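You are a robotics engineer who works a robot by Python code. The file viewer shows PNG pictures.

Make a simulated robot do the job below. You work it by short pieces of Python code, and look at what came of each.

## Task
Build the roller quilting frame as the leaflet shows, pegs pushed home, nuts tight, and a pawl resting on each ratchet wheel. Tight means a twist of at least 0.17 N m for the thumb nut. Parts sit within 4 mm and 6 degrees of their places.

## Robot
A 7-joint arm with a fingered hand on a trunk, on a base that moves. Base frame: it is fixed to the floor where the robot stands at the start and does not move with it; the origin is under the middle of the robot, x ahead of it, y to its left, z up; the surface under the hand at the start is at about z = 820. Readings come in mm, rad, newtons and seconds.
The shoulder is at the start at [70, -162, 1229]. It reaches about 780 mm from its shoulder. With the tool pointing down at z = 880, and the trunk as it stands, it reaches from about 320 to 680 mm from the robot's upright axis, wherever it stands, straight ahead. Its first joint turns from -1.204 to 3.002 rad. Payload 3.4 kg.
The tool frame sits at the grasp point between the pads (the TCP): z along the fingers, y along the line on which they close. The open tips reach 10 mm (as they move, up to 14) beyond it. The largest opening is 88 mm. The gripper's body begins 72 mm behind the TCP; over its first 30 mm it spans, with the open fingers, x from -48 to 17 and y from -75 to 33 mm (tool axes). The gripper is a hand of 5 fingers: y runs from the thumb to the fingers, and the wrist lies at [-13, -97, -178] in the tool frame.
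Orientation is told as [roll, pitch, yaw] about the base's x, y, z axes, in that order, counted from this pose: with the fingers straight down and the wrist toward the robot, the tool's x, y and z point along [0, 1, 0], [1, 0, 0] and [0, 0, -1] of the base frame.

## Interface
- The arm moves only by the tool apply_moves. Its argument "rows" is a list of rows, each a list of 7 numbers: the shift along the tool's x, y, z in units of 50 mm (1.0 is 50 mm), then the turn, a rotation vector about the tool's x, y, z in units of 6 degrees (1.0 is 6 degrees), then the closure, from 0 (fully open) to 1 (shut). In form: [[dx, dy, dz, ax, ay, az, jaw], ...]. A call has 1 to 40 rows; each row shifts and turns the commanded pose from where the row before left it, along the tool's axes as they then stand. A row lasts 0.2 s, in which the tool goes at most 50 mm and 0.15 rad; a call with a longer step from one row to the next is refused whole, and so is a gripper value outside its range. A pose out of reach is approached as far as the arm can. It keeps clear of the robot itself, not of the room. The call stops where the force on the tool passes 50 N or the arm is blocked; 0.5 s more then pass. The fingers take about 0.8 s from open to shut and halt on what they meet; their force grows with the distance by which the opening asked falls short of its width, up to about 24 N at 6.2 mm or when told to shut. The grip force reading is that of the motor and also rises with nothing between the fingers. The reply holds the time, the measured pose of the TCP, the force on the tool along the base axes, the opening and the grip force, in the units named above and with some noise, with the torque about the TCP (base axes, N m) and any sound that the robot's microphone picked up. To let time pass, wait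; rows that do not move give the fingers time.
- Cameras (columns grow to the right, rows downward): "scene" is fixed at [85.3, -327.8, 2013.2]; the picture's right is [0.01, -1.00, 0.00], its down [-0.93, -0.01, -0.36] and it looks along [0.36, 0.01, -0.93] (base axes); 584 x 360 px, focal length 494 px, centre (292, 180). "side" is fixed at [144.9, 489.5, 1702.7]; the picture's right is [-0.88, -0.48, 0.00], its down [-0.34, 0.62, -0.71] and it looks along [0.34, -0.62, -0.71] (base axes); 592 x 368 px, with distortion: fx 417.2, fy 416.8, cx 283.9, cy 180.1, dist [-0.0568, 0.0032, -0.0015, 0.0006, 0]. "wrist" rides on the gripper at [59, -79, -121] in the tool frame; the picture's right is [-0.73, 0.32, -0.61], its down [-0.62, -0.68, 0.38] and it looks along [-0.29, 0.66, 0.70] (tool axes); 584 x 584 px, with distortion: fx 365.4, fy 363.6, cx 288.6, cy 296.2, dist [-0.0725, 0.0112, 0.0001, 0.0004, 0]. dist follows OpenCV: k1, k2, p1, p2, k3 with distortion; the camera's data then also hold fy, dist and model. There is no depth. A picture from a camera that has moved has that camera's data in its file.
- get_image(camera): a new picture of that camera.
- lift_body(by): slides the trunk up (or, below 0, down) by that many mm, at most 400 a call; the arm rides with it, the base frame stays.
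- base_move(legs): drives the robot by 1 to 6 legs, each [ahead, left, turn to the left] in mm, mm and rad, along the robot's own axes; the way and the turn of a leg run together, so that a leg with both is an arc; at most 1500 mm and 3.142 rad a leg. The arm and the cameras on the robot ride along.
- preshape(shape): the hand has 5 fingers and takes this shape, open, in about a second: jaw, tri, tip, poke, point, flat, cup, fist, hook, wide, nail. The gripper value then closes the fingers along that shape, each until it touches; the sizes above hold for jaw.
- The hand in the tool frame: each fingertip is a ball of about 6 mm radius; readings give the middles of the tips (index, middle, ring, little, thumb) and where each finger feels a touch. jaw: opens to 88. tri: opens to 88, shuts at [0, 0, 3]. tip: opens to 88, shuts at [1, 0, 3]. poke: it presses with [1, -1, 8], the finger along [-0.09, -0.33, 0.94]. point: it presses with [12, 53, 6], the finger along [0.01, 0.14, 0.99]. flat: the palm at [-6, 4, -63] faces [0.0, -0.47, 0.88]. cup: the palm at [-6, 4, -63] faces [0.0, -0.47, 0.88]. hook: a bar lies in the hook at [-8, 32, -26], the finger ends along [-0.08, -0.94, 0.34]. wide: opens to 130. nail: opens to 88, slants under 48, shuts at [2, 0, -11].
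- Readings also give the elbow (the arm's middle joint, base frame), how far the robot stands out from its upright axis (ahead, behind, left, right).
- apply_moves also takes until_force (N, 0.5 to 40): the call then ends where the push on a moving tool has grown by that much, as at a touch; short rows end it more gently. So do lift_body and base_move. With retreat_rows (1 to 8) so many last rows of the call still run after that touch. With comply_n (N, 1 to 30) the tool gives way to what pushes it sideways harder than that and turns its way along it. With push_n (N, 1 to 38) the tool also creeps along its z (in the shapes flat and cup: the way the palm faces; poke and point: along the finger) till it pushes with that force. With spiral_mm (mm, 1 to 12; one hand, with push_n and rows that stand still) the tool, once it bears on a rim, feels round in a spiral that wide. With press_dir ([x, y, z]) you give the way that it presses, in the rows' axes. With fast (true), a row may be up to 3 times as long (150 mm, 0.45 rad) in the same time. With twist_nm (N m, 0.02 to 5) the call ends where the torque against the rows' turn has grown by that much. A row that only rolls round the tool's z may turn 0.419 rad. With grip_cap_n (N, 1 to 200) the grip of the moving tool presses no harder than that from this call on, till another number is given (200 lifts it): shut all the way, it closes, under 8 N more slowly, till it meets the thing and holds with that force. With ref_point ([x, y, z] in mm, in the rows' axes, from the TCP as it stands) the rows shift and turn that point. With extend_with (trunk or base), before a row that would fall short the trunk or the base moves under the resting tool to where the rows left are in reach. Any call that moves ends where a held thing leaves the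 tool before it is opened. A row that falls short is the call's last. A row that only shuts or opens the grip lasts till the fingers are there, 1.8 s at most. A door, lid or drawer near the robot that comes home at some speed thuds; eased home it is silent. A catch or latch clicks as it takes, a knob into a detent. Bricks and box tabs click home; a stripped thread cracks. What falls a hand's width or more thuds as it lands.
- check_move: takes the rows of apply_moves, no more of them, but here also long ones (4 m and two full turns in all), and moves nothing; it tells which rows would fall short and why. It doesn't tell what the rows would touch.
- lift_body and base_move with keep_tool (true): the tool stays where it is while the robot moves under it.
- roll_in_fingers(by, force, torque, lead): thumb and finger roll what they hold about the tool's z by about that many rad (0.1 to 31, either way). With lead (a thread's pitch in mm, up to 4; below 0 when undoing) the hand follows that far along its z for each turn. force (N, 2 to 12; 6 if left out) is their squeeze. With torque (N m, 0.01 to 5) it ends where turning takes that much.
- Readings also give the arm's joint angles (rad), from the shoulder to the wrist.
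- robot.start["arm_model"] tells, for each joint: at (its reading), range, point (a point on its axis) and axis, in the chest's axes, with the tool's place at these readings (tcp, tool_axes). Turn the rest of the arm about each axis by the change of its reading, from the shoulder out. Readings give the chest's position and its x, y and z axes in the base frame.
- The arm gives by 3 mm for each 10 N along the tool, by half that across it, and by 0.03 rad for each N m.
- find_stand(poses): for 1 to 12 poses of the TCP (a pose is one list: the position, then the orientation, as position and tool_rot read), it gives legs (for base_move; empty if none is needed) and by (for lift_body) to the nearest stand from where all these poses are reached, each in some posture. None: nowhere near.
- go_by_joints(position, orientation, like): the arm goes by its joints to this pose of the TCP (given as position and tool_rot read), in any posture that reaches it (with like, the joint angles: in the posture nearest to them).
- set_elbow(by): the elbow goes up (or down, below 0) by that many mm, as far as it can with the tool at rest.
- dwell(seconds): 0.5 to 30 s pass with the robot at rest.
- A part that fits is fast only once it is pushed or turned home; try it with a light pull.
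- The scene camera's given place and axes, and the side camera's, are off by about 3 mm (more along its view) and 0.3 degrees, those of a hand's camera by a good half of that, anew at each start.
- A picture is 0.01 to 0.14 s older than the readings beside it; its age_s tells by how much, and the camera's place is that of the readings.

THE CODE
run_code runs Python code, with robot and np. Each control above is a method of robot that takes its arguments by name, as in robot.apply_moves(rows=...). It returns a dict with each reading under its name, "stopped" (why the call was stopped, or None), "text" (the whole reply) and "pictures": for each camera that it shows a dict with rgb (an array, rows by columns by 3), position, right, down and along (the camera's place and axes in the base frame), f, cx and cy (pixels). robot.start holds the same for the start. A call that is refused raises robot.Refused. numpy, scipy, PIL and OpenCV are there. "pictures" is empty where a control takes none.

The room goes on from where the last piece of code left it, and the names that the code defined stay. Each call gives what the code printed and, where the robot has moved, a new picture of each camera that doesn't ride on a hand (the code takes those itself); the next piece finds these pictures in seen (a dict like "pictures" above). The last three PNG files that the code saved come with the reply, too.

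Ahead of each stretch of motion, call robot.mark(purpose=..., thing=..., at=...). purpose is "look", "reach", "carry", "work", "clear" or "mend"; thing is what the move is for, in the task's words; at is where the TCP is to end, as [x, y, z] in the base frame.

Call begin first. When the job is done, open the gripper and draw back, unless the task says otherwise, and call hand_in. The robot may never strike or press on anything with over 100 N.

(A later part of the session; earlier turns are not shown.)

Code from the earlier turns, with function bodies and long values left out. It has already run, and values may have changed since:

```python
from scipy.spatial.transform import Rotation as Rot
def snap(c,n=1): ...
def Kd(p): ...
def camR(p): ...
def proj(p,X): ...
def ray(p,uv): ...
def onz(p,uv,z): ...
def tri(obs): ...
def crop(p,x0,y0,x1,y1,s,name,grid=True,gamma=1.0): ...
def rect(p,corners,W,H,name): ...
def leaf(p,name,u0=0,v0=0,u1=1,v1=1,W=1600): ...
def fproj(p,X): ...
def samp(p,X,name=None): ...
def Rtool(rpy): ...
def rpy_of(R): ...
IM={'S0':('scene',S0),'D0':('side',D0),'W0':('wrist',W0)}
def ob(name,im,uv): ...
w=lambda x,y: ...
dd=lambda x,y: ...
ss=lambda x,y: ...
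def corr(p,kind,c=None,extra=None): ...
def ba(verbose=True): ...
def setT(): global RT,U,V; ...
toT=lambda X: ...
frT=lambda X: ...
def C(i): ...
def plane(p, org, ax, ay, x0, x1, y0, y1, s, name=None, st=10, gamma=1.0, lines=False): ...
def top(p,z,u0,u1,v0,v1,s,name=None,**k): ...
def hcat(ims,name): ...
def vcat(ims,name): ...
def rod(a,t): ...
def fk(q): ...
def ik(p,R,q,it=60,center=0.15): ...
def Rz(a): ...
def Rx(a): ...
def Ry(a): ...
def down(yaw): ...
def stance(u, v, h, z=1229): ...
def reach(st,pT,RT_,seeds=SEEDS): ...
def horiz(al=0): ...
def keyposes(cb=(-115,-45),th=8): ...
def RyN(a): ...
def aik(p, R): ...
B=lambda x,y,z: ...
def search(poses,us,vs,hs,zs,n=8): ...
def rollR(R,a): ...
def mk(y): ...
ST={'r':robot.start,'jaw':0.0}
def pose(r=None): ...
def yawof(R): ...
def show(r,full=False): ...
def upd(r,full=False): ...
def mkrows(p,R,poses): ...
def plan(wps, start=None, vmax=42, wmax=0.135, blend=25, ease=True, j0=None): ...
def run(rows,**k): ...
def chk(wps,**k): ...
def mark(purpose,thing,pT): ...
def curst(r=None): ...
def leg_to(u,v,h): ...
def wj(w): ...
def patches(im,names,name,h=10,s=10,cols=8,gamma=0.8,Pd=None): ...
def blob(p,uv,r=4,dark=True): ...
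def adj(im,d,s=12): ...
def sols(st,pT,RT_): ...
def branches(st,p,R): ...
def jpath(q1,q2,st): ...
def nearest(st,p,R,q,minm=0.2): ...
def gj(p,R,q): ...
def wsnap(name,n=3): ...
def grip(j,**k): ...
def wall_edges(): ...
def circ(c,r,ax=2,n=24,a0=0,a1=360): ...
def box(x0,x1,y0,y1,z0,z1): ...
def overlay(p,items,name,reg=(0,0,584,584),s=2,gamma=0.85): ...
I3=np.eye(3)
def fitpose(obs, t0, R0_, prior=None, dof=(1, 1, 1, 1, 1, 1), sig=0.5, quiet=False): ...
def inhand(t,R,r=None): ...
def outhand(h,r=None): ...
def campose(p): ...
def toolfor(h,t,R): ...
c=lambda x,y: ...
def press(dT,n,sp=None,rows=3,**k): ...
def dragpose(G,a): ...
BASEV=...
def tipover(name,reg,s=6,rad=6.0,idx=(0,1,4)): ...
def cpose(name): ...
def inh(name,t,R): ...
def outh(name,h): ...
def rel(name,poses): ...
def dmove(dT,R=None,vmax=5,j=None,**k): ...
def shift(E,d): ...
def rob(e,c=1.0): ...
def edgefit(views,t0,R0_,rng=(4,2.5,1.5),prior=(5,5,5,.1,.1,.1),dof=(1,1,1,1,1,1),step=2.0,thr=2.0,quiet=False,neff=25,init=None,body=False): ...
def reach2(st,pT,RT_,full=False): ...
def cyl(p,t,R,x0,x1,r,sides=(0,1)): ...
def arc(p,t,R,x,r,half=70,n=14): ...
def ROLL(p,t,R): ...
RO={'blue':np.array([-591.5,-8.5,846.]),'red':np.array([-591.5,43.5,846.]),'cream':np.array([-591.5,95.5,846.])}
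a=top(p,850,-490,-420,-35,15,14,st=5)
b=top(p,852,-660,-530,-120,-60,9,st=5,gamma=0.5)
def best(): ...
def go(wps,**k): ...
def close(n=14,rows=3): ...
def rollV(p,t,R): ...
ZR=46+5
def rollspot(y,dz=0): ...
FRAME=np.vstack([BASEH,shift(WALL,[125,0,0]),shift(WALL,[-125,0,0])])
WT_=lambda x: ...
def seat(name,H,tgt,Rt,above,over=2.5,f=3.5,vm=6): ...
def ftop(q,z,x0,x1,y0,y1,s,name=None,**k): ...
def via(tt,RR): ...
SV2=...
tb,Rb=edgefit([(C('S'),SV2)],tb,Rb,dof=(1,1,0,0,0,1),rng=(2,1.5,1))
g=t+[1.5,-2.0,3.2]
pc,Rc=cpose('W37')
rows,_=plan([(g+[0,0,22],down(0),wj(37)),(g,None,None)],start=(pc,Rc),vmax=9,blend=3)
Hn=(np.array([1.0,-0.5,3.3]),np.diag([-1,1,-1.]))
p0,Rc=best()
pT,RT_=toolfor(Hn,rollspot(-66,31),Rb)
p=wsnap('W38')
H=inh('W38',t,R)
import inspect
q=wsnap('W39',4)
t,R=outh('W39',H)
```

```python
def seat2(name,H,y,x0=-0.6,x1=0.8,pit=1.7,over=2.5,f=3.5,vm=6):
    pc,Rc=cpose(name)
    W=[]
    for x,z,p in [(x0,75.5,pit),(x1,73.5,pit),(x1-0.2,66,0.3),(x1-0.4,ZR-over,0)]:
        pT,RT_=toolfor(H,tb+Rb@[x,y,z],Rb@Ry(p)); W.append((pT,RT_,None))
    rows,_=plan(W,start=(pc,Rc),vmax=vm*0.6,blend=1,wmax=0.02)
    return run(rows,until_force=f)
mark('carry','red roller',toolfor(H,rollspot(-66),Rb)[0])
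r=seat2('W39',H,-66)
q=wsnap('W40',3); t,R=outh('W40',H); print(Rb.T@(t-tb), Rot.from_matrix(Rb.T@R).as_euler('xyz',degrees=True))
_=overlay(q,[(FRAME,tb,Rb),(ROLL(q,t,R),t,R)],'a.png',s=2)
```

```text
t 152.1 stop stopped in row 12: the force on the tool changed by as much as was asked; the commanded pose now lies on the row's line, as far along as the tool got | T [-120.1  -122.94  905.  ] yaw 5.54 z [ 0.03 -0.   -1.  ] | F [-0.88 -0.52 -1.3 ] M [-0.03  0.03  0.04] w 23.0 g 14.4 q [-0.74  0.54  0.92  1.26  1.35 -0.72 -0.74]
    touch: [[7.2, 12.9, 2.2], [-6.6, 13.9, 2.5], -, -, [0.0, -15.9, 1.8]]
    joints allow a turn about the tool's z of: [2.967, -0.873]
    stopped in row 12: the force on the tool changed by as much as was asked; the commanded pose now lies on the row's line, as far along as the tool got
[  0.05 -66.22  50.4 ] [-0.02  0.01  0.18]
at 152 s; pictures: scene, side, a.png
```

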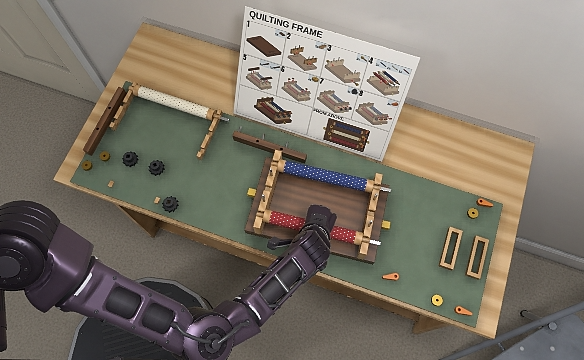

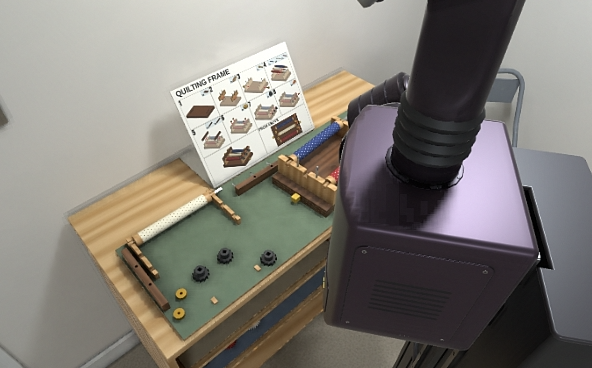

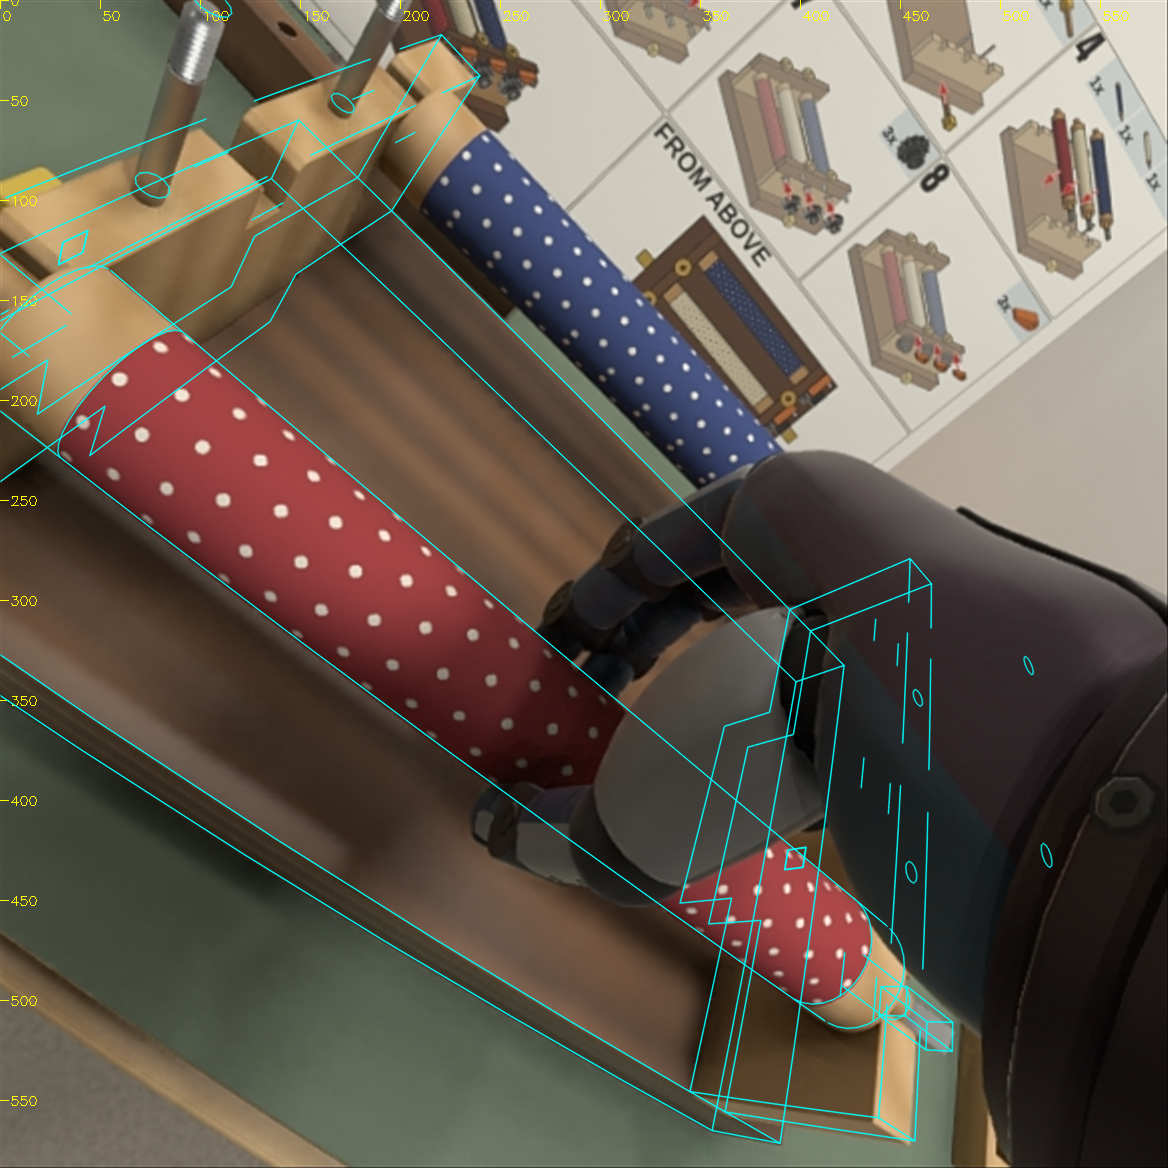

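```python
IM['S']=('scene',snap('scene',6)); IM['D']=('side',snap('side',6))
S,D=C('S'),C('D')
t,R=RO['cream']; print(t,Rot.from_matrix(R).as_euler('xyz',degrees=True))
V_=[(p,cyl(p,t,R,-110,110,15)) for p in (S,D)]
t2,R2=edgefit(V_,t,R,rng=(2.5,1.5),dof=(0,1,1,0,1,1),body=True)
a=overlay(S,[(ROLL(S,t,R),t,R)],None,reg=(90,60,260,180),s=6)
b=overlay(D,[(ROLL(D,t,R),t,R)],None,reg=(100,160,270,280),s=6)
hcat([a,b],'a.png')
top(S,838,-780,300,-220,160,1.6,'b.png',st=50);
```

```text
Traceback (most recent call last):
  File "code90", line 3, in <module>
    t,R=RO['cream']; print(t,Rot.from_matrix(R).as_euler('xyz',degrees=True))
    ^^^
ValueError: too many values to unpack (expected 2)
at 152 s; pictures: none, as the robot has not moved
```

```python
print(RO)
t=np.array(RO['cream']); R=I3
V_=[(p,cyl(p,t,R,-110,110,15)) for p in (S,D)]
t2,R2=edgefit(V_,t,R,rng=(2.5,1.5),dof=(0,1,1,0,1,1),body=True)
a=overlay(S,[(ROLL(S,t,R),t,R)],None,reg=(90,60,260,180),s=6)
b=overlay(D,[(ROLL(D,t,R),t,R)],None,reg=(100,160,270,280),s=6)
hcat([a,b],'a.png')
top(S,838,-780,300,-220,160,1.6,'b.png',st=50);
```

```text
{'blue': array([-589.27,  -10.18,  844.54]), 'red': array([-589.51,   42.59,  843.79]), 'cream': array([-589.76,   93.83,  844.34])}
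t [-589.76   94.32  844.12] rpy [-0.   -0.03  0.1 ] n 439 / 440 med 0.24 sd [0.   0.9  1.44 0.   1.38 0.88]
at 152 s; pictures: b.png
```

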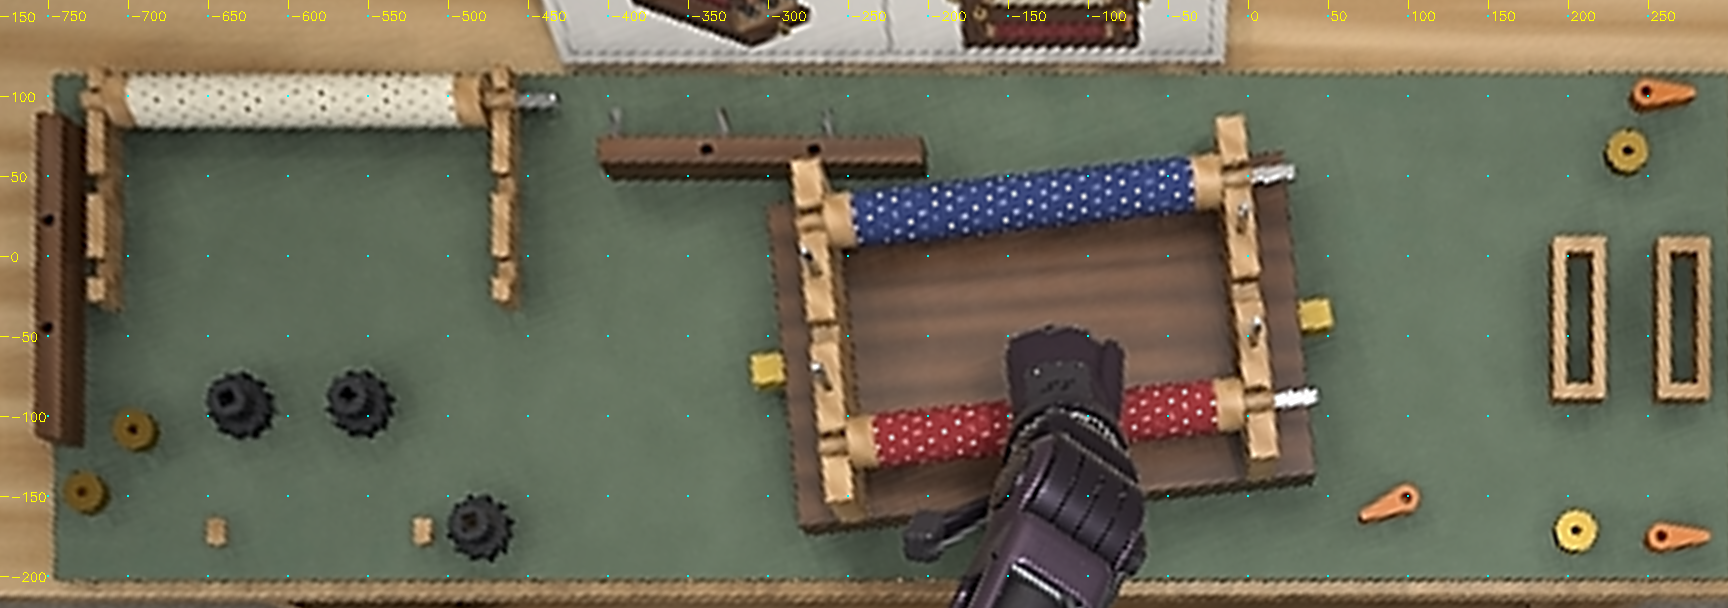

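```python
RO['cream']=np.array([-589.76,94.2,844.2])
p0,R0c=pose()
mark('clear','red roller',[p0[0],p0[1],985])
grip(wj(42))
mark('reach','cream roller',RO['cream']+[2,-1,3])
g=RO['cream']+[2,-1,3]
r=go([([p0[0],p0[1],945],None,None),([p0[0]-25,p0[1]+10,992],None,None),([-420,20,992],down(1),None),([g[0],g[1],935],down(0),None),([g[0],g[1],885],None,None)],vmax=42)
q=wsnap('W41',4)
t,R=RO['cream'],I3
_=overlay(q,[(ROLL(q,t,R),t,R)],'a.png',s=2)
```

```text
t 153.4 stop None | T [-119.94 -123.1   904.7 ] yaw 5.54 z [ 0.03 -0.   -1.  ] | F [0.47 0.8  0.4 ] M [ 0.02 -0.    0.  ] w 42.4 g 0.1 q [-0.74  0.54  0.92  1.26  1.35 -0.72 -0.74]
    mean force: [-0.13, 0.34, -0.01]
    joints allow a turn about the tool's z of: [2.967, -0.873]
t 158.1 stop None | T [-587.36   95.23  884.7 ] yaw -0.19 z [-0. -0. -1.] | F [-0.45  0.37 -0.8 ] M [-0.    0.01  0.03] w 42.3 g 0.1 q [ 0.41  0.29  0.    1.03 -0.08 -0.9   0.6 ]
    joints allow a turn about the tool's z of: [0.873, -1.047]
at 158 s; pictures: scene, side, a.png
```

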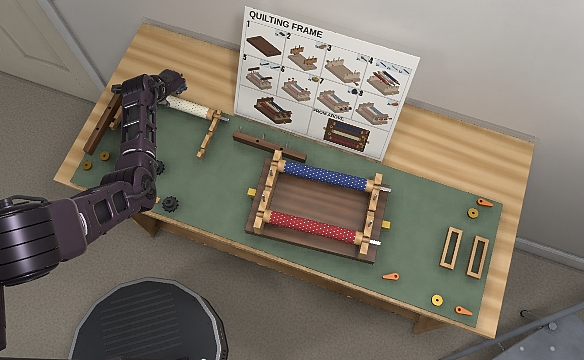

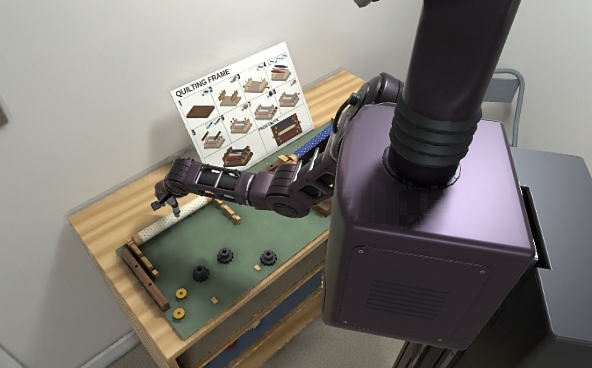

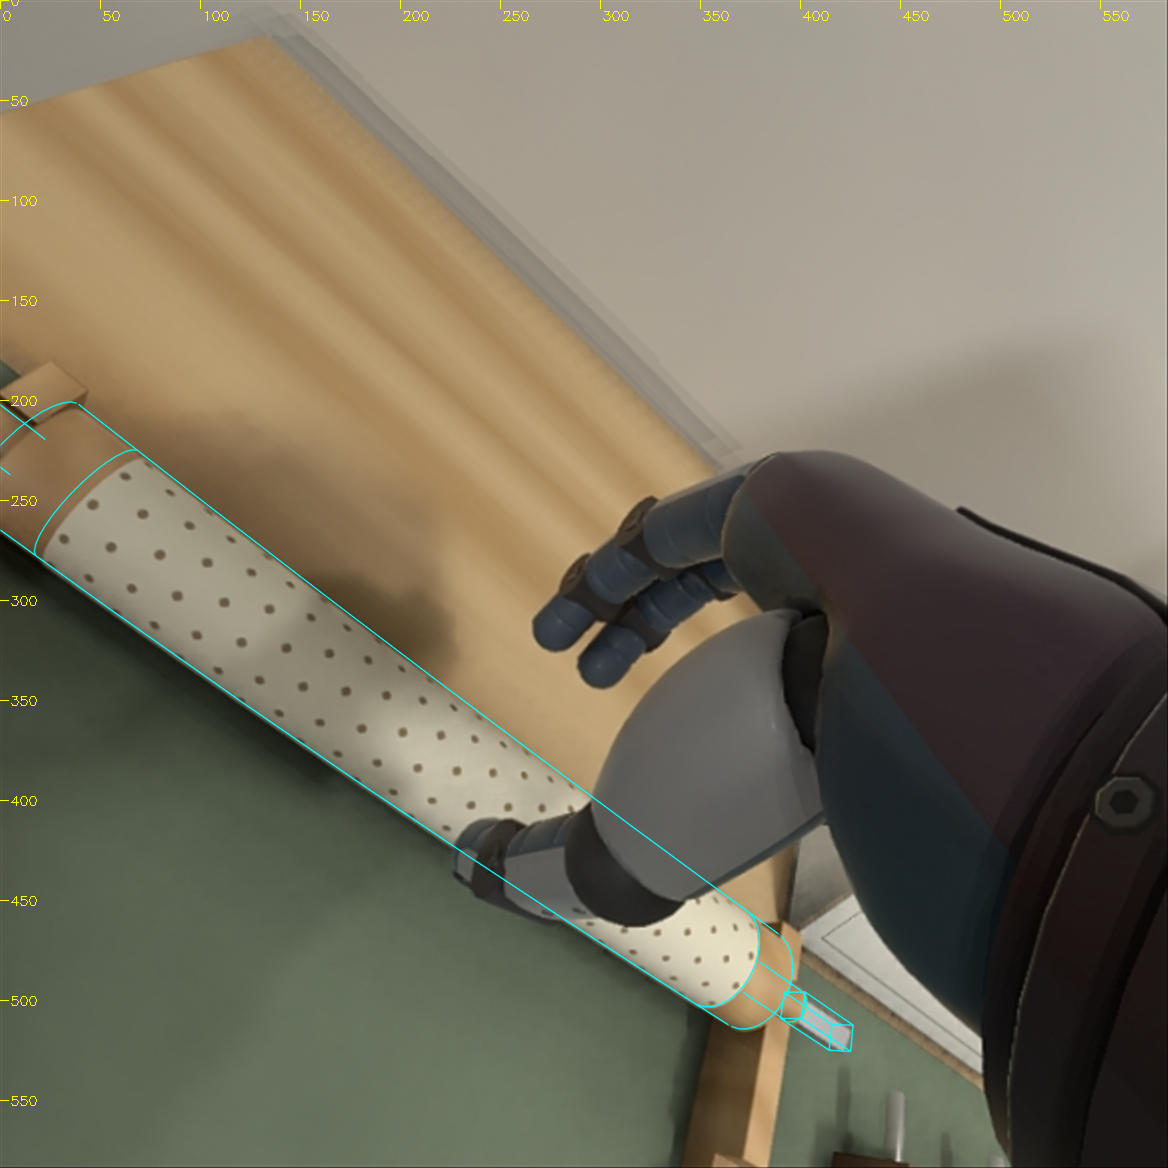

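```python
t,R=RO['cream'],I3
t2,R2=edgefit([(q,rollV(q,t,R))],t,R,rng=(6,3,1.5),dof=(1,1,1,0,1,1),body=True)
print(inh('W41',t2,R2)[0], cpose('W41')[0])
_=overlay(q,[(ROLL(q,t2,R2),t2,R2)],'a.png',s=2)
```

```text
t [-587.56   94.06  843.22] rpy [0.   0.82 0.39] n 121 / 137 med 0.10 sd [0.14 0.12 0.25 0.   0.22 0.12]
[ 0.14 -1.73 40.19] [-587.37   95.84  883.41]
at 158 s; pictures: a.png
```

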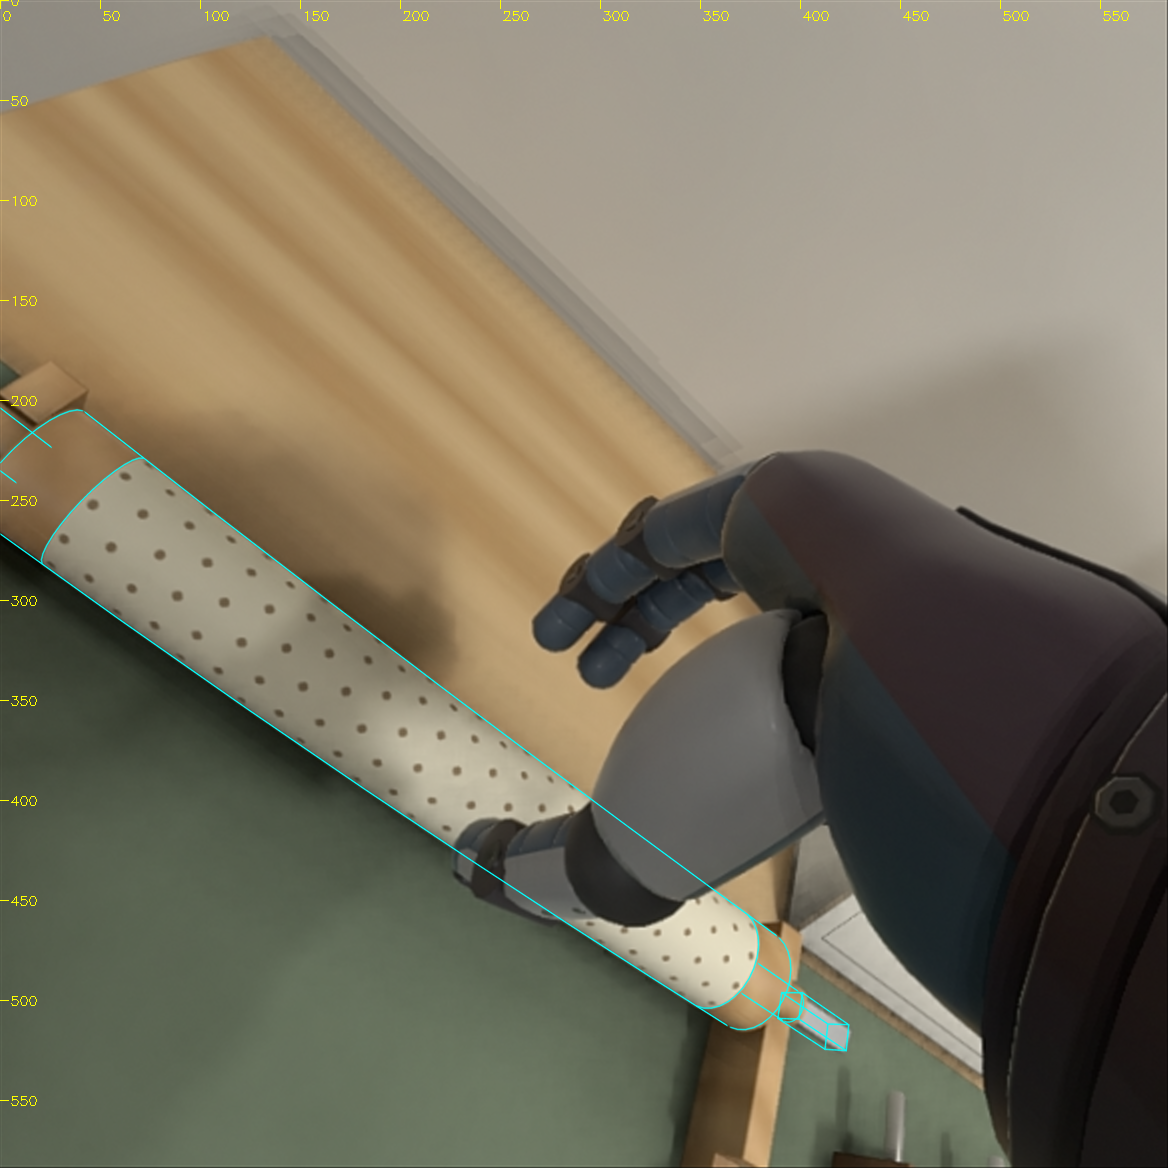

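```python
print('H red',H[0])
pc,Rc=cpose('W41')
g=t2+[2,-0.3,3]
rows,_=plan([(g+[0,0,18],down(0.2),None),(g,None,None)],start=(pc,Rc),vmax=14,blend=3)
r=run(rows,until_force=4)
r=close(14)
q=wsnap('W42',3)
t,R=edgefit([(q,rollV(q,t2,I3))],t2,I3,rng=(6,3,1.5),dof=(1,1,1,0,1,1),body=True)
H=inh('W42',t,R); print(H[0])
```

```text
H red [ 1.75 -0.66  1.7 ]
t 160.1 stop None | T [-585.11   92.41  847.4 ] yaw 0.32 z [ 0.   -0.01 -1.  ] | F [0.12 0.89 0.  ] M [-0.03  0.03  0.  ] w 42.3 g 0.0 q [ 0.45  0.27 -0.01  0.82 -0.12 -0.73  0.63]
    joints allow a turn about the tool's z of: [0.698, -0.698]
t 161.9 stop None | T [-585.09   92.95  847.3 ] yaw 0.32 z [ 0.   -0.01 -1.  ] | F [-0.2  1.2 -0.4] M [-0.02 -0.01  0.01] w 24.1 g 14.3 q [ 0.45  0.27 -0.01  0.82 -0.12 -0.73  0.63]
    mean force: [0.49, -0.08, -0.09]
    touch: [[6.5, 15.4, 2.8], [-7.3, 15.3, 1.7], -, -, [-0.3, -14.4, 1.6]]
    joints allow a turn about the tool's z of: [0.698, -0.698]
[[6.8, 17.8, 2.4], [-8.1, 17.4, 3.1], [-19.5, -6.2, -51.4], [-29.2, -7.4, -56.9], [0.8, -19.4, 1.8]]
t [-588.11   92.92  845.87] rpy [0.   0.55 0.41] n 127 / 137 med 0.15 sd [0.14 0.11 0.17 0.   0.16 0.11]
[ 2.32 -0.39  2.03]
at 162 s; pictures: scene, side
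```

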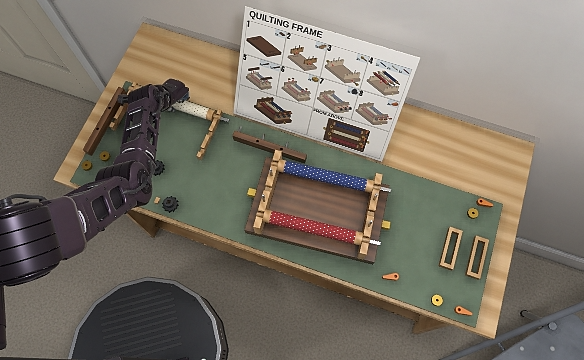

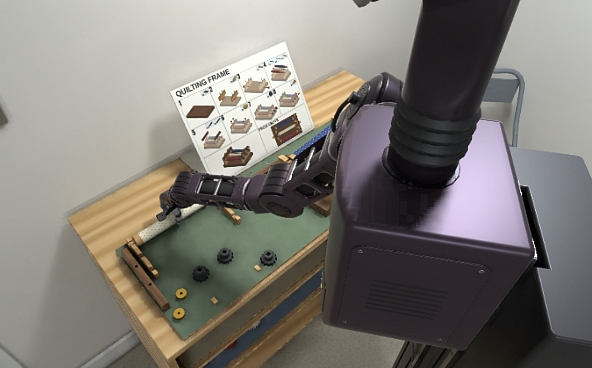

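```python
IM['S']=('scene',snap('scene',6)); S=C('S')
tS,RS=edgefit([(S,SV2)],tb,Rb,rng=(2,1.2),dof=(1,1,0,0,0,1))
print(tS-tb)
pT,RT_=toolfor(H,rollspot(0,31),Rb@Ry(1.7))
mark('carry','cream roller',toolfor(H,rollspot(0),Rb)[0])
p0,_=pose()
r=go([(p0+[0,0,30],None,None),(p0+[10,-15,95],None,None),([-470,20,992],None,None),([pT[0]-30,pT[1],992],RT_,None),(pT+[0,0,40],None,None),(pT,None,None)],vmax=38,blend=18)
q=wsnap('W43',4)
t,R=outh('W43',H)
t,R=edgefit([(q,rollV(q,t,R))],t,R,rng=(6,3,1.5),dof=(1,1,1,0,1,1),body=True)
H=inh('W43',t,R); print(H[0])
print(Rb.T@(t-tb), Rot.from_matrix(Rb.T@R).as_euler('xyz',degrees=True))
_=overlay(q,[(FRAME,tb,Rb),(ROLL(q,t,R),t,R),(ROLL(q,rollspot(66),Rb),rollspot(66),Rb,(255,255,0)),(ROLL(q,rollspot(-66),Rb),rollspot(-66),Rb,(255,255,0))],'a.png',s=2)
```

```text
t [-129.05  -56.47  853.3 ] rpy [0.   0.   5.76] n 473 / 479 med 0.16 sd [0.3  0.35 0.   0.   0.   0.19]
[0.05 0.05 0.  ]
t 166.1 stop None | T [-125.32  -58.83  937.  ] yaw 5.42 z [-0.02 -0.   -1.  ] | F [ 0.48 -0.47 -1.1 ] M [0.02 0.05 0.  ] w 24.2 g 14.3 q [-0.64  0.68  0.92  1.18  1.31 -0.81 -0.64]
    touch: [[7.9, 15.2, 2.4], [-6.6, 14.8, 1.9], -, -, [0.4, -15.1, 1.7]]
    joints allow a turn about the tool's z of: [2.618, -0.698]
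t [-129.83  -59.99  935.28] rpy [0.12 0.43 5.75] n 125 / 137 med 0.16 sd [0.14 0.11 0.17 0.   0.16 0.11]
[ 2.41 -0.42  2.03]
[-1.08 -3.37 81.98] [ 0.12  0.43 -0.02]
at 166 s; pictures: scene, side, a.png
```

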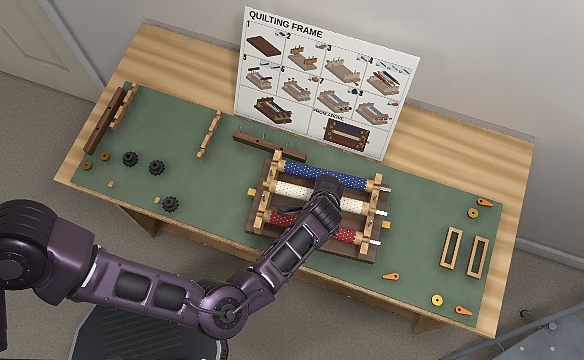

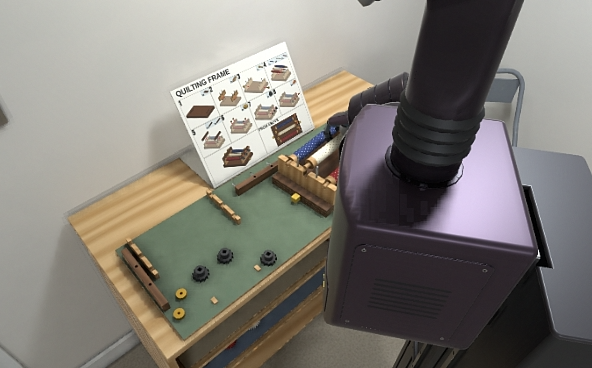

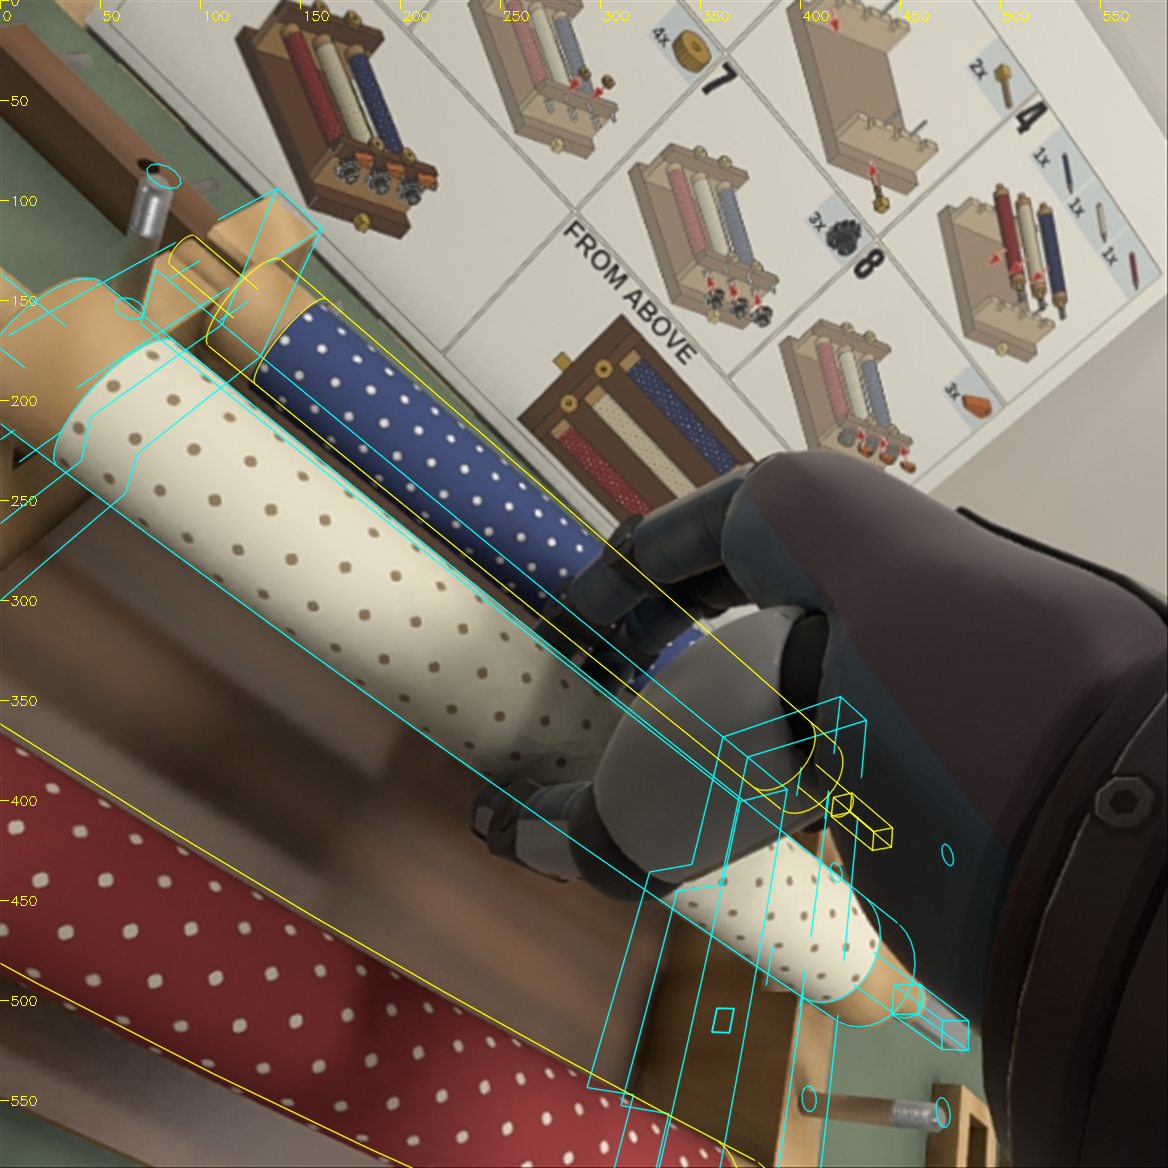

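```python
def seat2(name,H,y,x0=-0.6,x1=0.8,pit=1.7,over=2.5,f=3.5,vm=6):
    pc,Rc=cpose(name)
    W=[]
    for x,z,p in [(x0,80.5,pit),(x0,75.5,pit),(x1,73.5,pit),(x1-0.2,66,0.3),(x1-0.4,ZR-over,0)]:
        pT,RT_=toolfor(H,tb+Rb@[x,y,z],Rb@Ry(p)); W.append((pT,RT_,None))
    rows,_=plan(W,start=(pc,Rc),vmax=vm*0.6,blend=1,wmax=0.02)
    return run(rows,until_force=f)
r=seat2('W43',H,0)
q=wsnap('W44',3); t,R=outh('W44',H)
t,R=edgefit([(q,rollV(q,t,R))],t,R,rng=(6,3,1.5),dof=(1,1,1,0,1,1),body=True)
print(Rb.T@(t-tb), Rot.from_matrix(Rb.T@R).as_euler('xyz',degrees=True))
_=overlay(q,[(FRAME,tb,Rb),(ROLL(q,t,R),t,R)],'a.png',s=2)
```

```text
t 168.8 stop stopped in row 11: the force on the tool changed by as much as was asked; the commanded pose now lies on the row's line, as far along as the tool got | T [-125.38  -55.89  911.8 ] yaw 5.54 z [-0.02  0.   -1.  ] | F [ 0.9  -1.07  0.3 ] M [ 0.01  0.   -0.01] w 23.9 g 14.0 q [-0.55  0.69  0.87  1.05  1.34 -0.78 -0.75]
    touch: [[7.5, 14.5, 3.1], [-6.8, 14.3, 1.5], -, -, [0.3, -14.9, 2.8]]
    joints allow a turn about the tool's z of: [2.443, -0.524]
    stopped in row 11: the force on the tool changed by as much as was asked; the commanded pose now lies on the row's line, as far along as the tool got
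t [-127.84  -55.71  911.32] rpy [0.25 3.08 5.61] n 112 / 137 med 0.14 sd [0.14 0.12 0.16 0.   0.16 0.11]
[ 1.34  0.69 58.02] [ 0.25  3.08 -0.16]
at 169 s; pictures: scene, side, a.png
```

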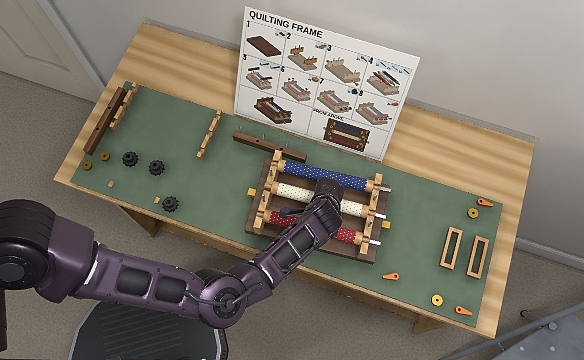

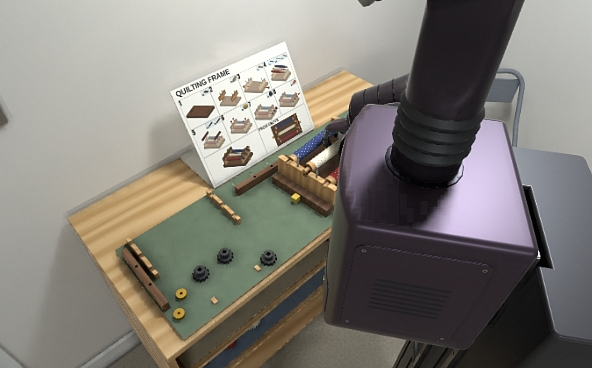

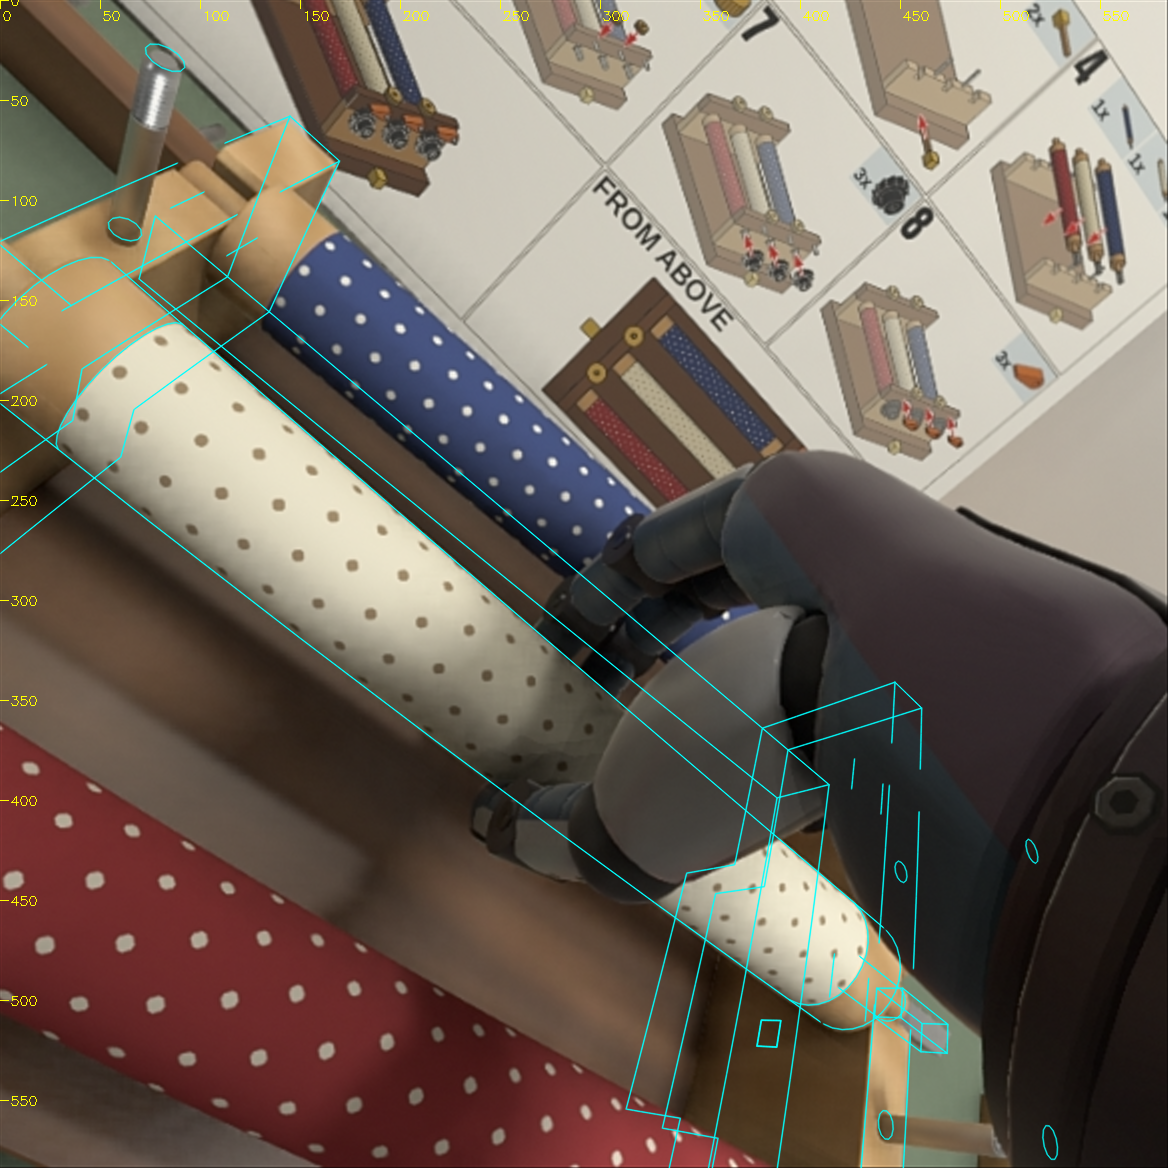

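```python
IM['S']=('scene',snap('scene',8)); IM['D']=('side',snap('side',8)); S,D=C('S'),C('D')
a=crop(D,270,140,345,215,12,None,gamma=0.9)
b=crop(S,245,150,320,225,12,None,gamma=0.9)
hcat([a,b],'a.png')
a=plane(D,tb+Rb@[-133,0,0],Rb@[0,-1,0],[0,0,1],-100,100,0,105,7,None)
b=ftop(S,65,-160,-90,-50,50,7.35)
hcat([a,b],'b.png')
crop(q,0,0,160,260,5,'c.png',gamma=0.9);
```

```text
at 169 s; pictures: a.png, b.png, c.png
```

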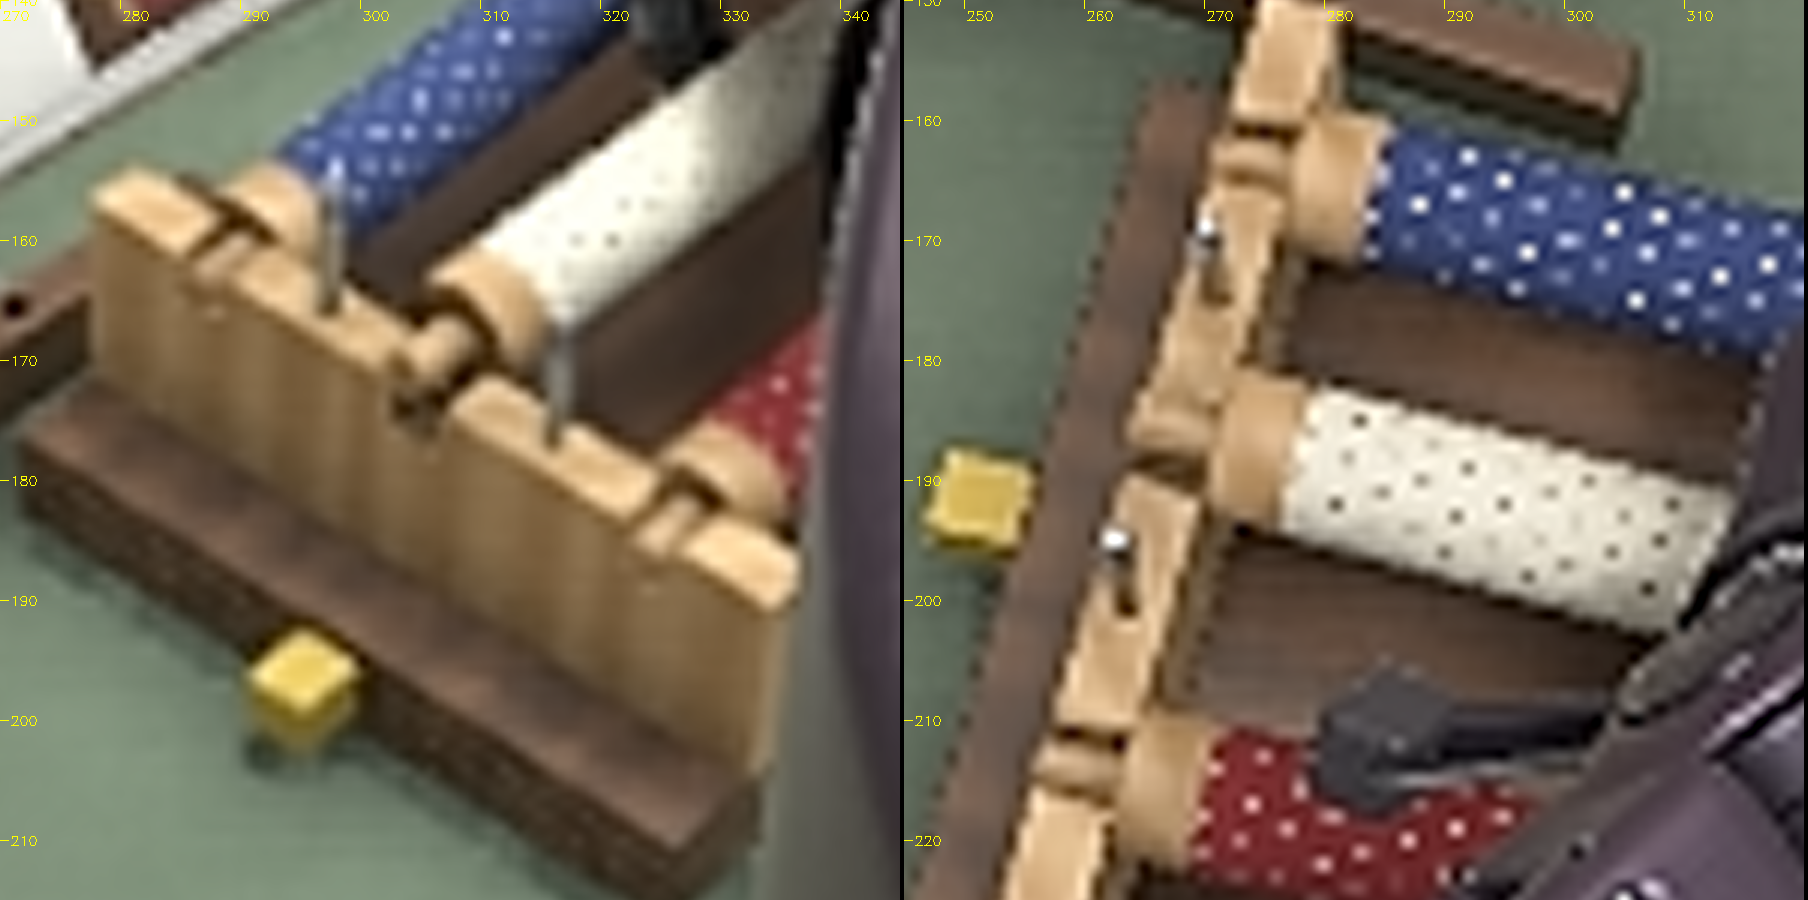

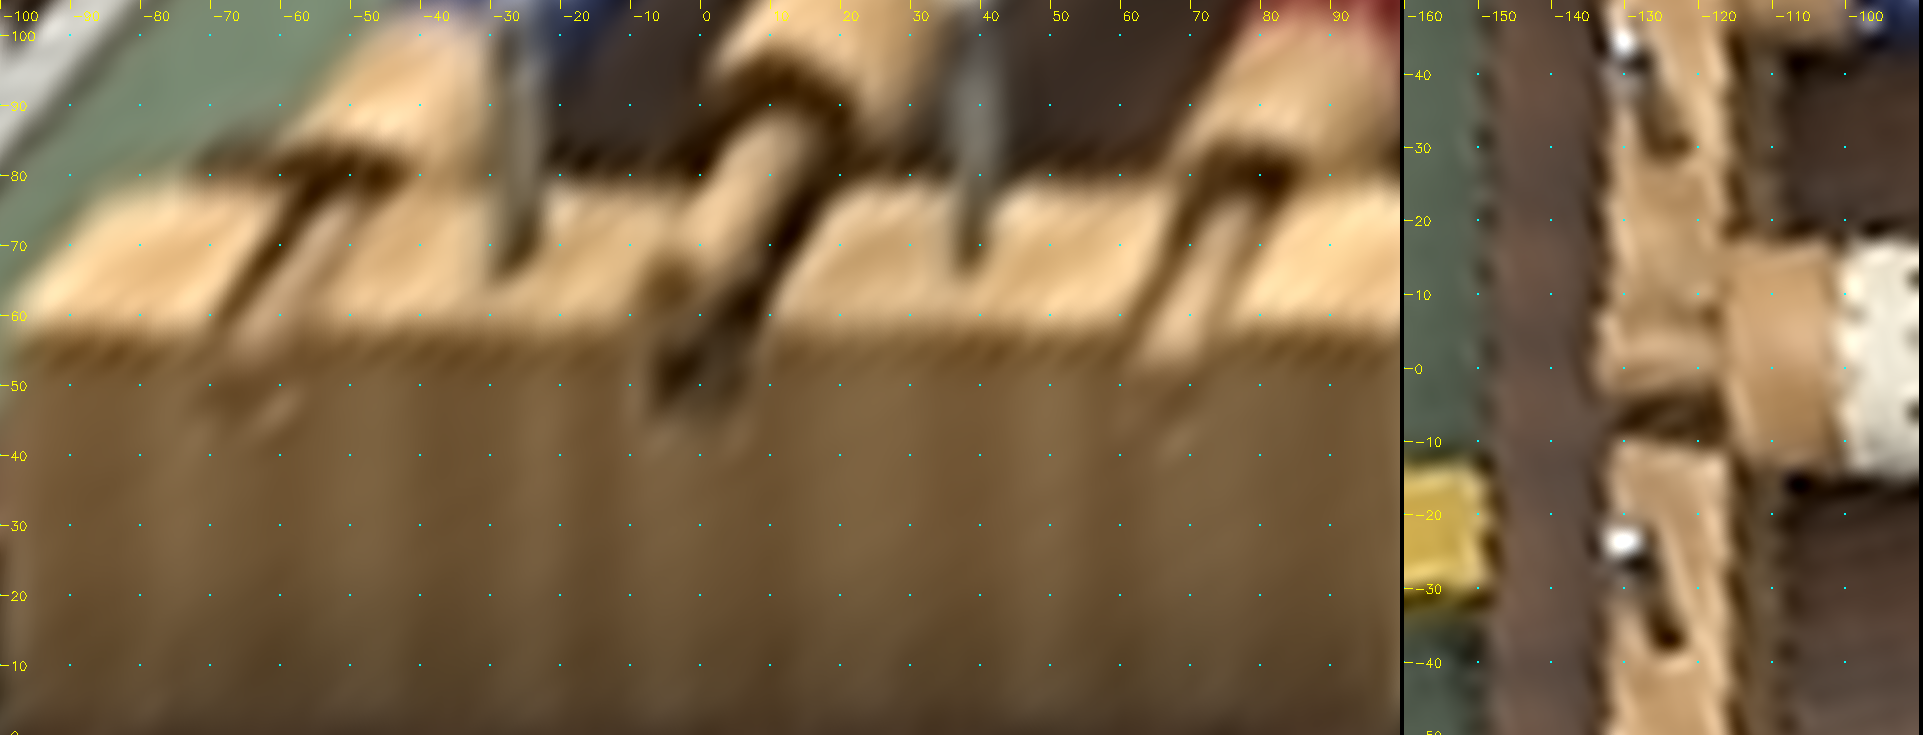

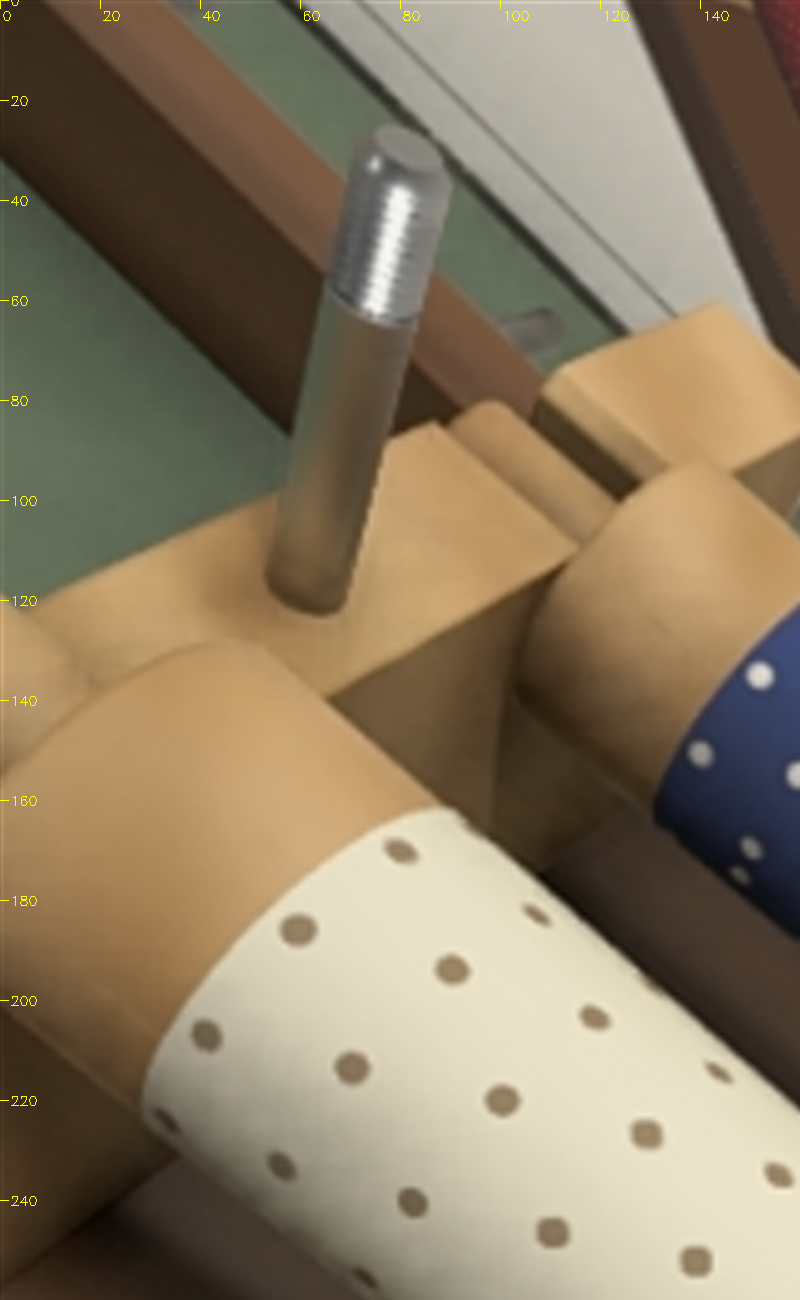

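```python
H=inh('W44',t,R)
pc,Rc=cpose('W44')
mark('mend','cream roller',toolfor(H,rollspot(0),Rb)[0])
W=[]
for x,y,z,p,yw in [(1.2,-0.9,57.8,3.0,0.6),(0.8,-0.9,54.0,1.3,0.6),(0.4,-0.6,51,0,0.3),(0.4,-0.6,48.5,-0.5,0.3)]:
    pT,RT_=toolfor(H,tb+Rb@[x,y,z],Rb@Rz(yw)@Ry(p)); W.append((pT,RT_,None))
rows,_=plan(W,start=(pc,Rc),vmax=3,blend=0.5,wmax=0.015)
r=run(rows,until_force=4)
q=wsnap('W45',3); t,R=outh('W45',H)
t,R=edgefit([(q,rollV(q,t,R))],t,R,rng=(6,3,1.5),dof=(1,1,1,0,1,1),body=True)
print(Rb.T@(t-tb), Rot.from_matrix(Rb.T@R).as_euler('xyz',degrees=True))
IM['D']=('side',snap('side',8)); D=C('D')
a=plane(D,tb+Rb@[-133,0,0],Rb@[0,-1,0],[0,0,1],-100,100,0,105,7,'b.png')
```

```text
t 170.8 stop stopped in row 7: the force on the tool changed by as much as was asked; the commanded pose now lies on the row's line, as far along as the tool got | T [-125.6  -56.5  906. ] yaw 6.28 z [ 0.04  0.   -1.  ] | F [-0.07 -2.25 -0.5 ] M [-0.    0.03  0.  ] w 23.3 g 14.2 q [-0.56  0.67  0.84  1.09  1.27 -0.73 -0.72]
    touch: [[8.3, 13.9, 2.7], [-7.5, 13.5, 1.1], -, -, [0.4, -14.8, 1.4]]
    joints allow a turn about the tool's z of: [2.443, -0.524]
    stopped in row 7: the force on the tool changed by as much as was asked; the commanded pose now lies on the row's line, as far along as the tool got
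t [-129.52  -57.84  905.87] rpy [0.02 0.59 6.36] n 132 / 137 med 0.17 sd [0.13 0.12 0.17 0.   0.15 0.1 ]
[-0.55 -1.26 52.57] [0.02 0.59 0.6 ]
at 171 s; pictures: scene, side, b.png
```

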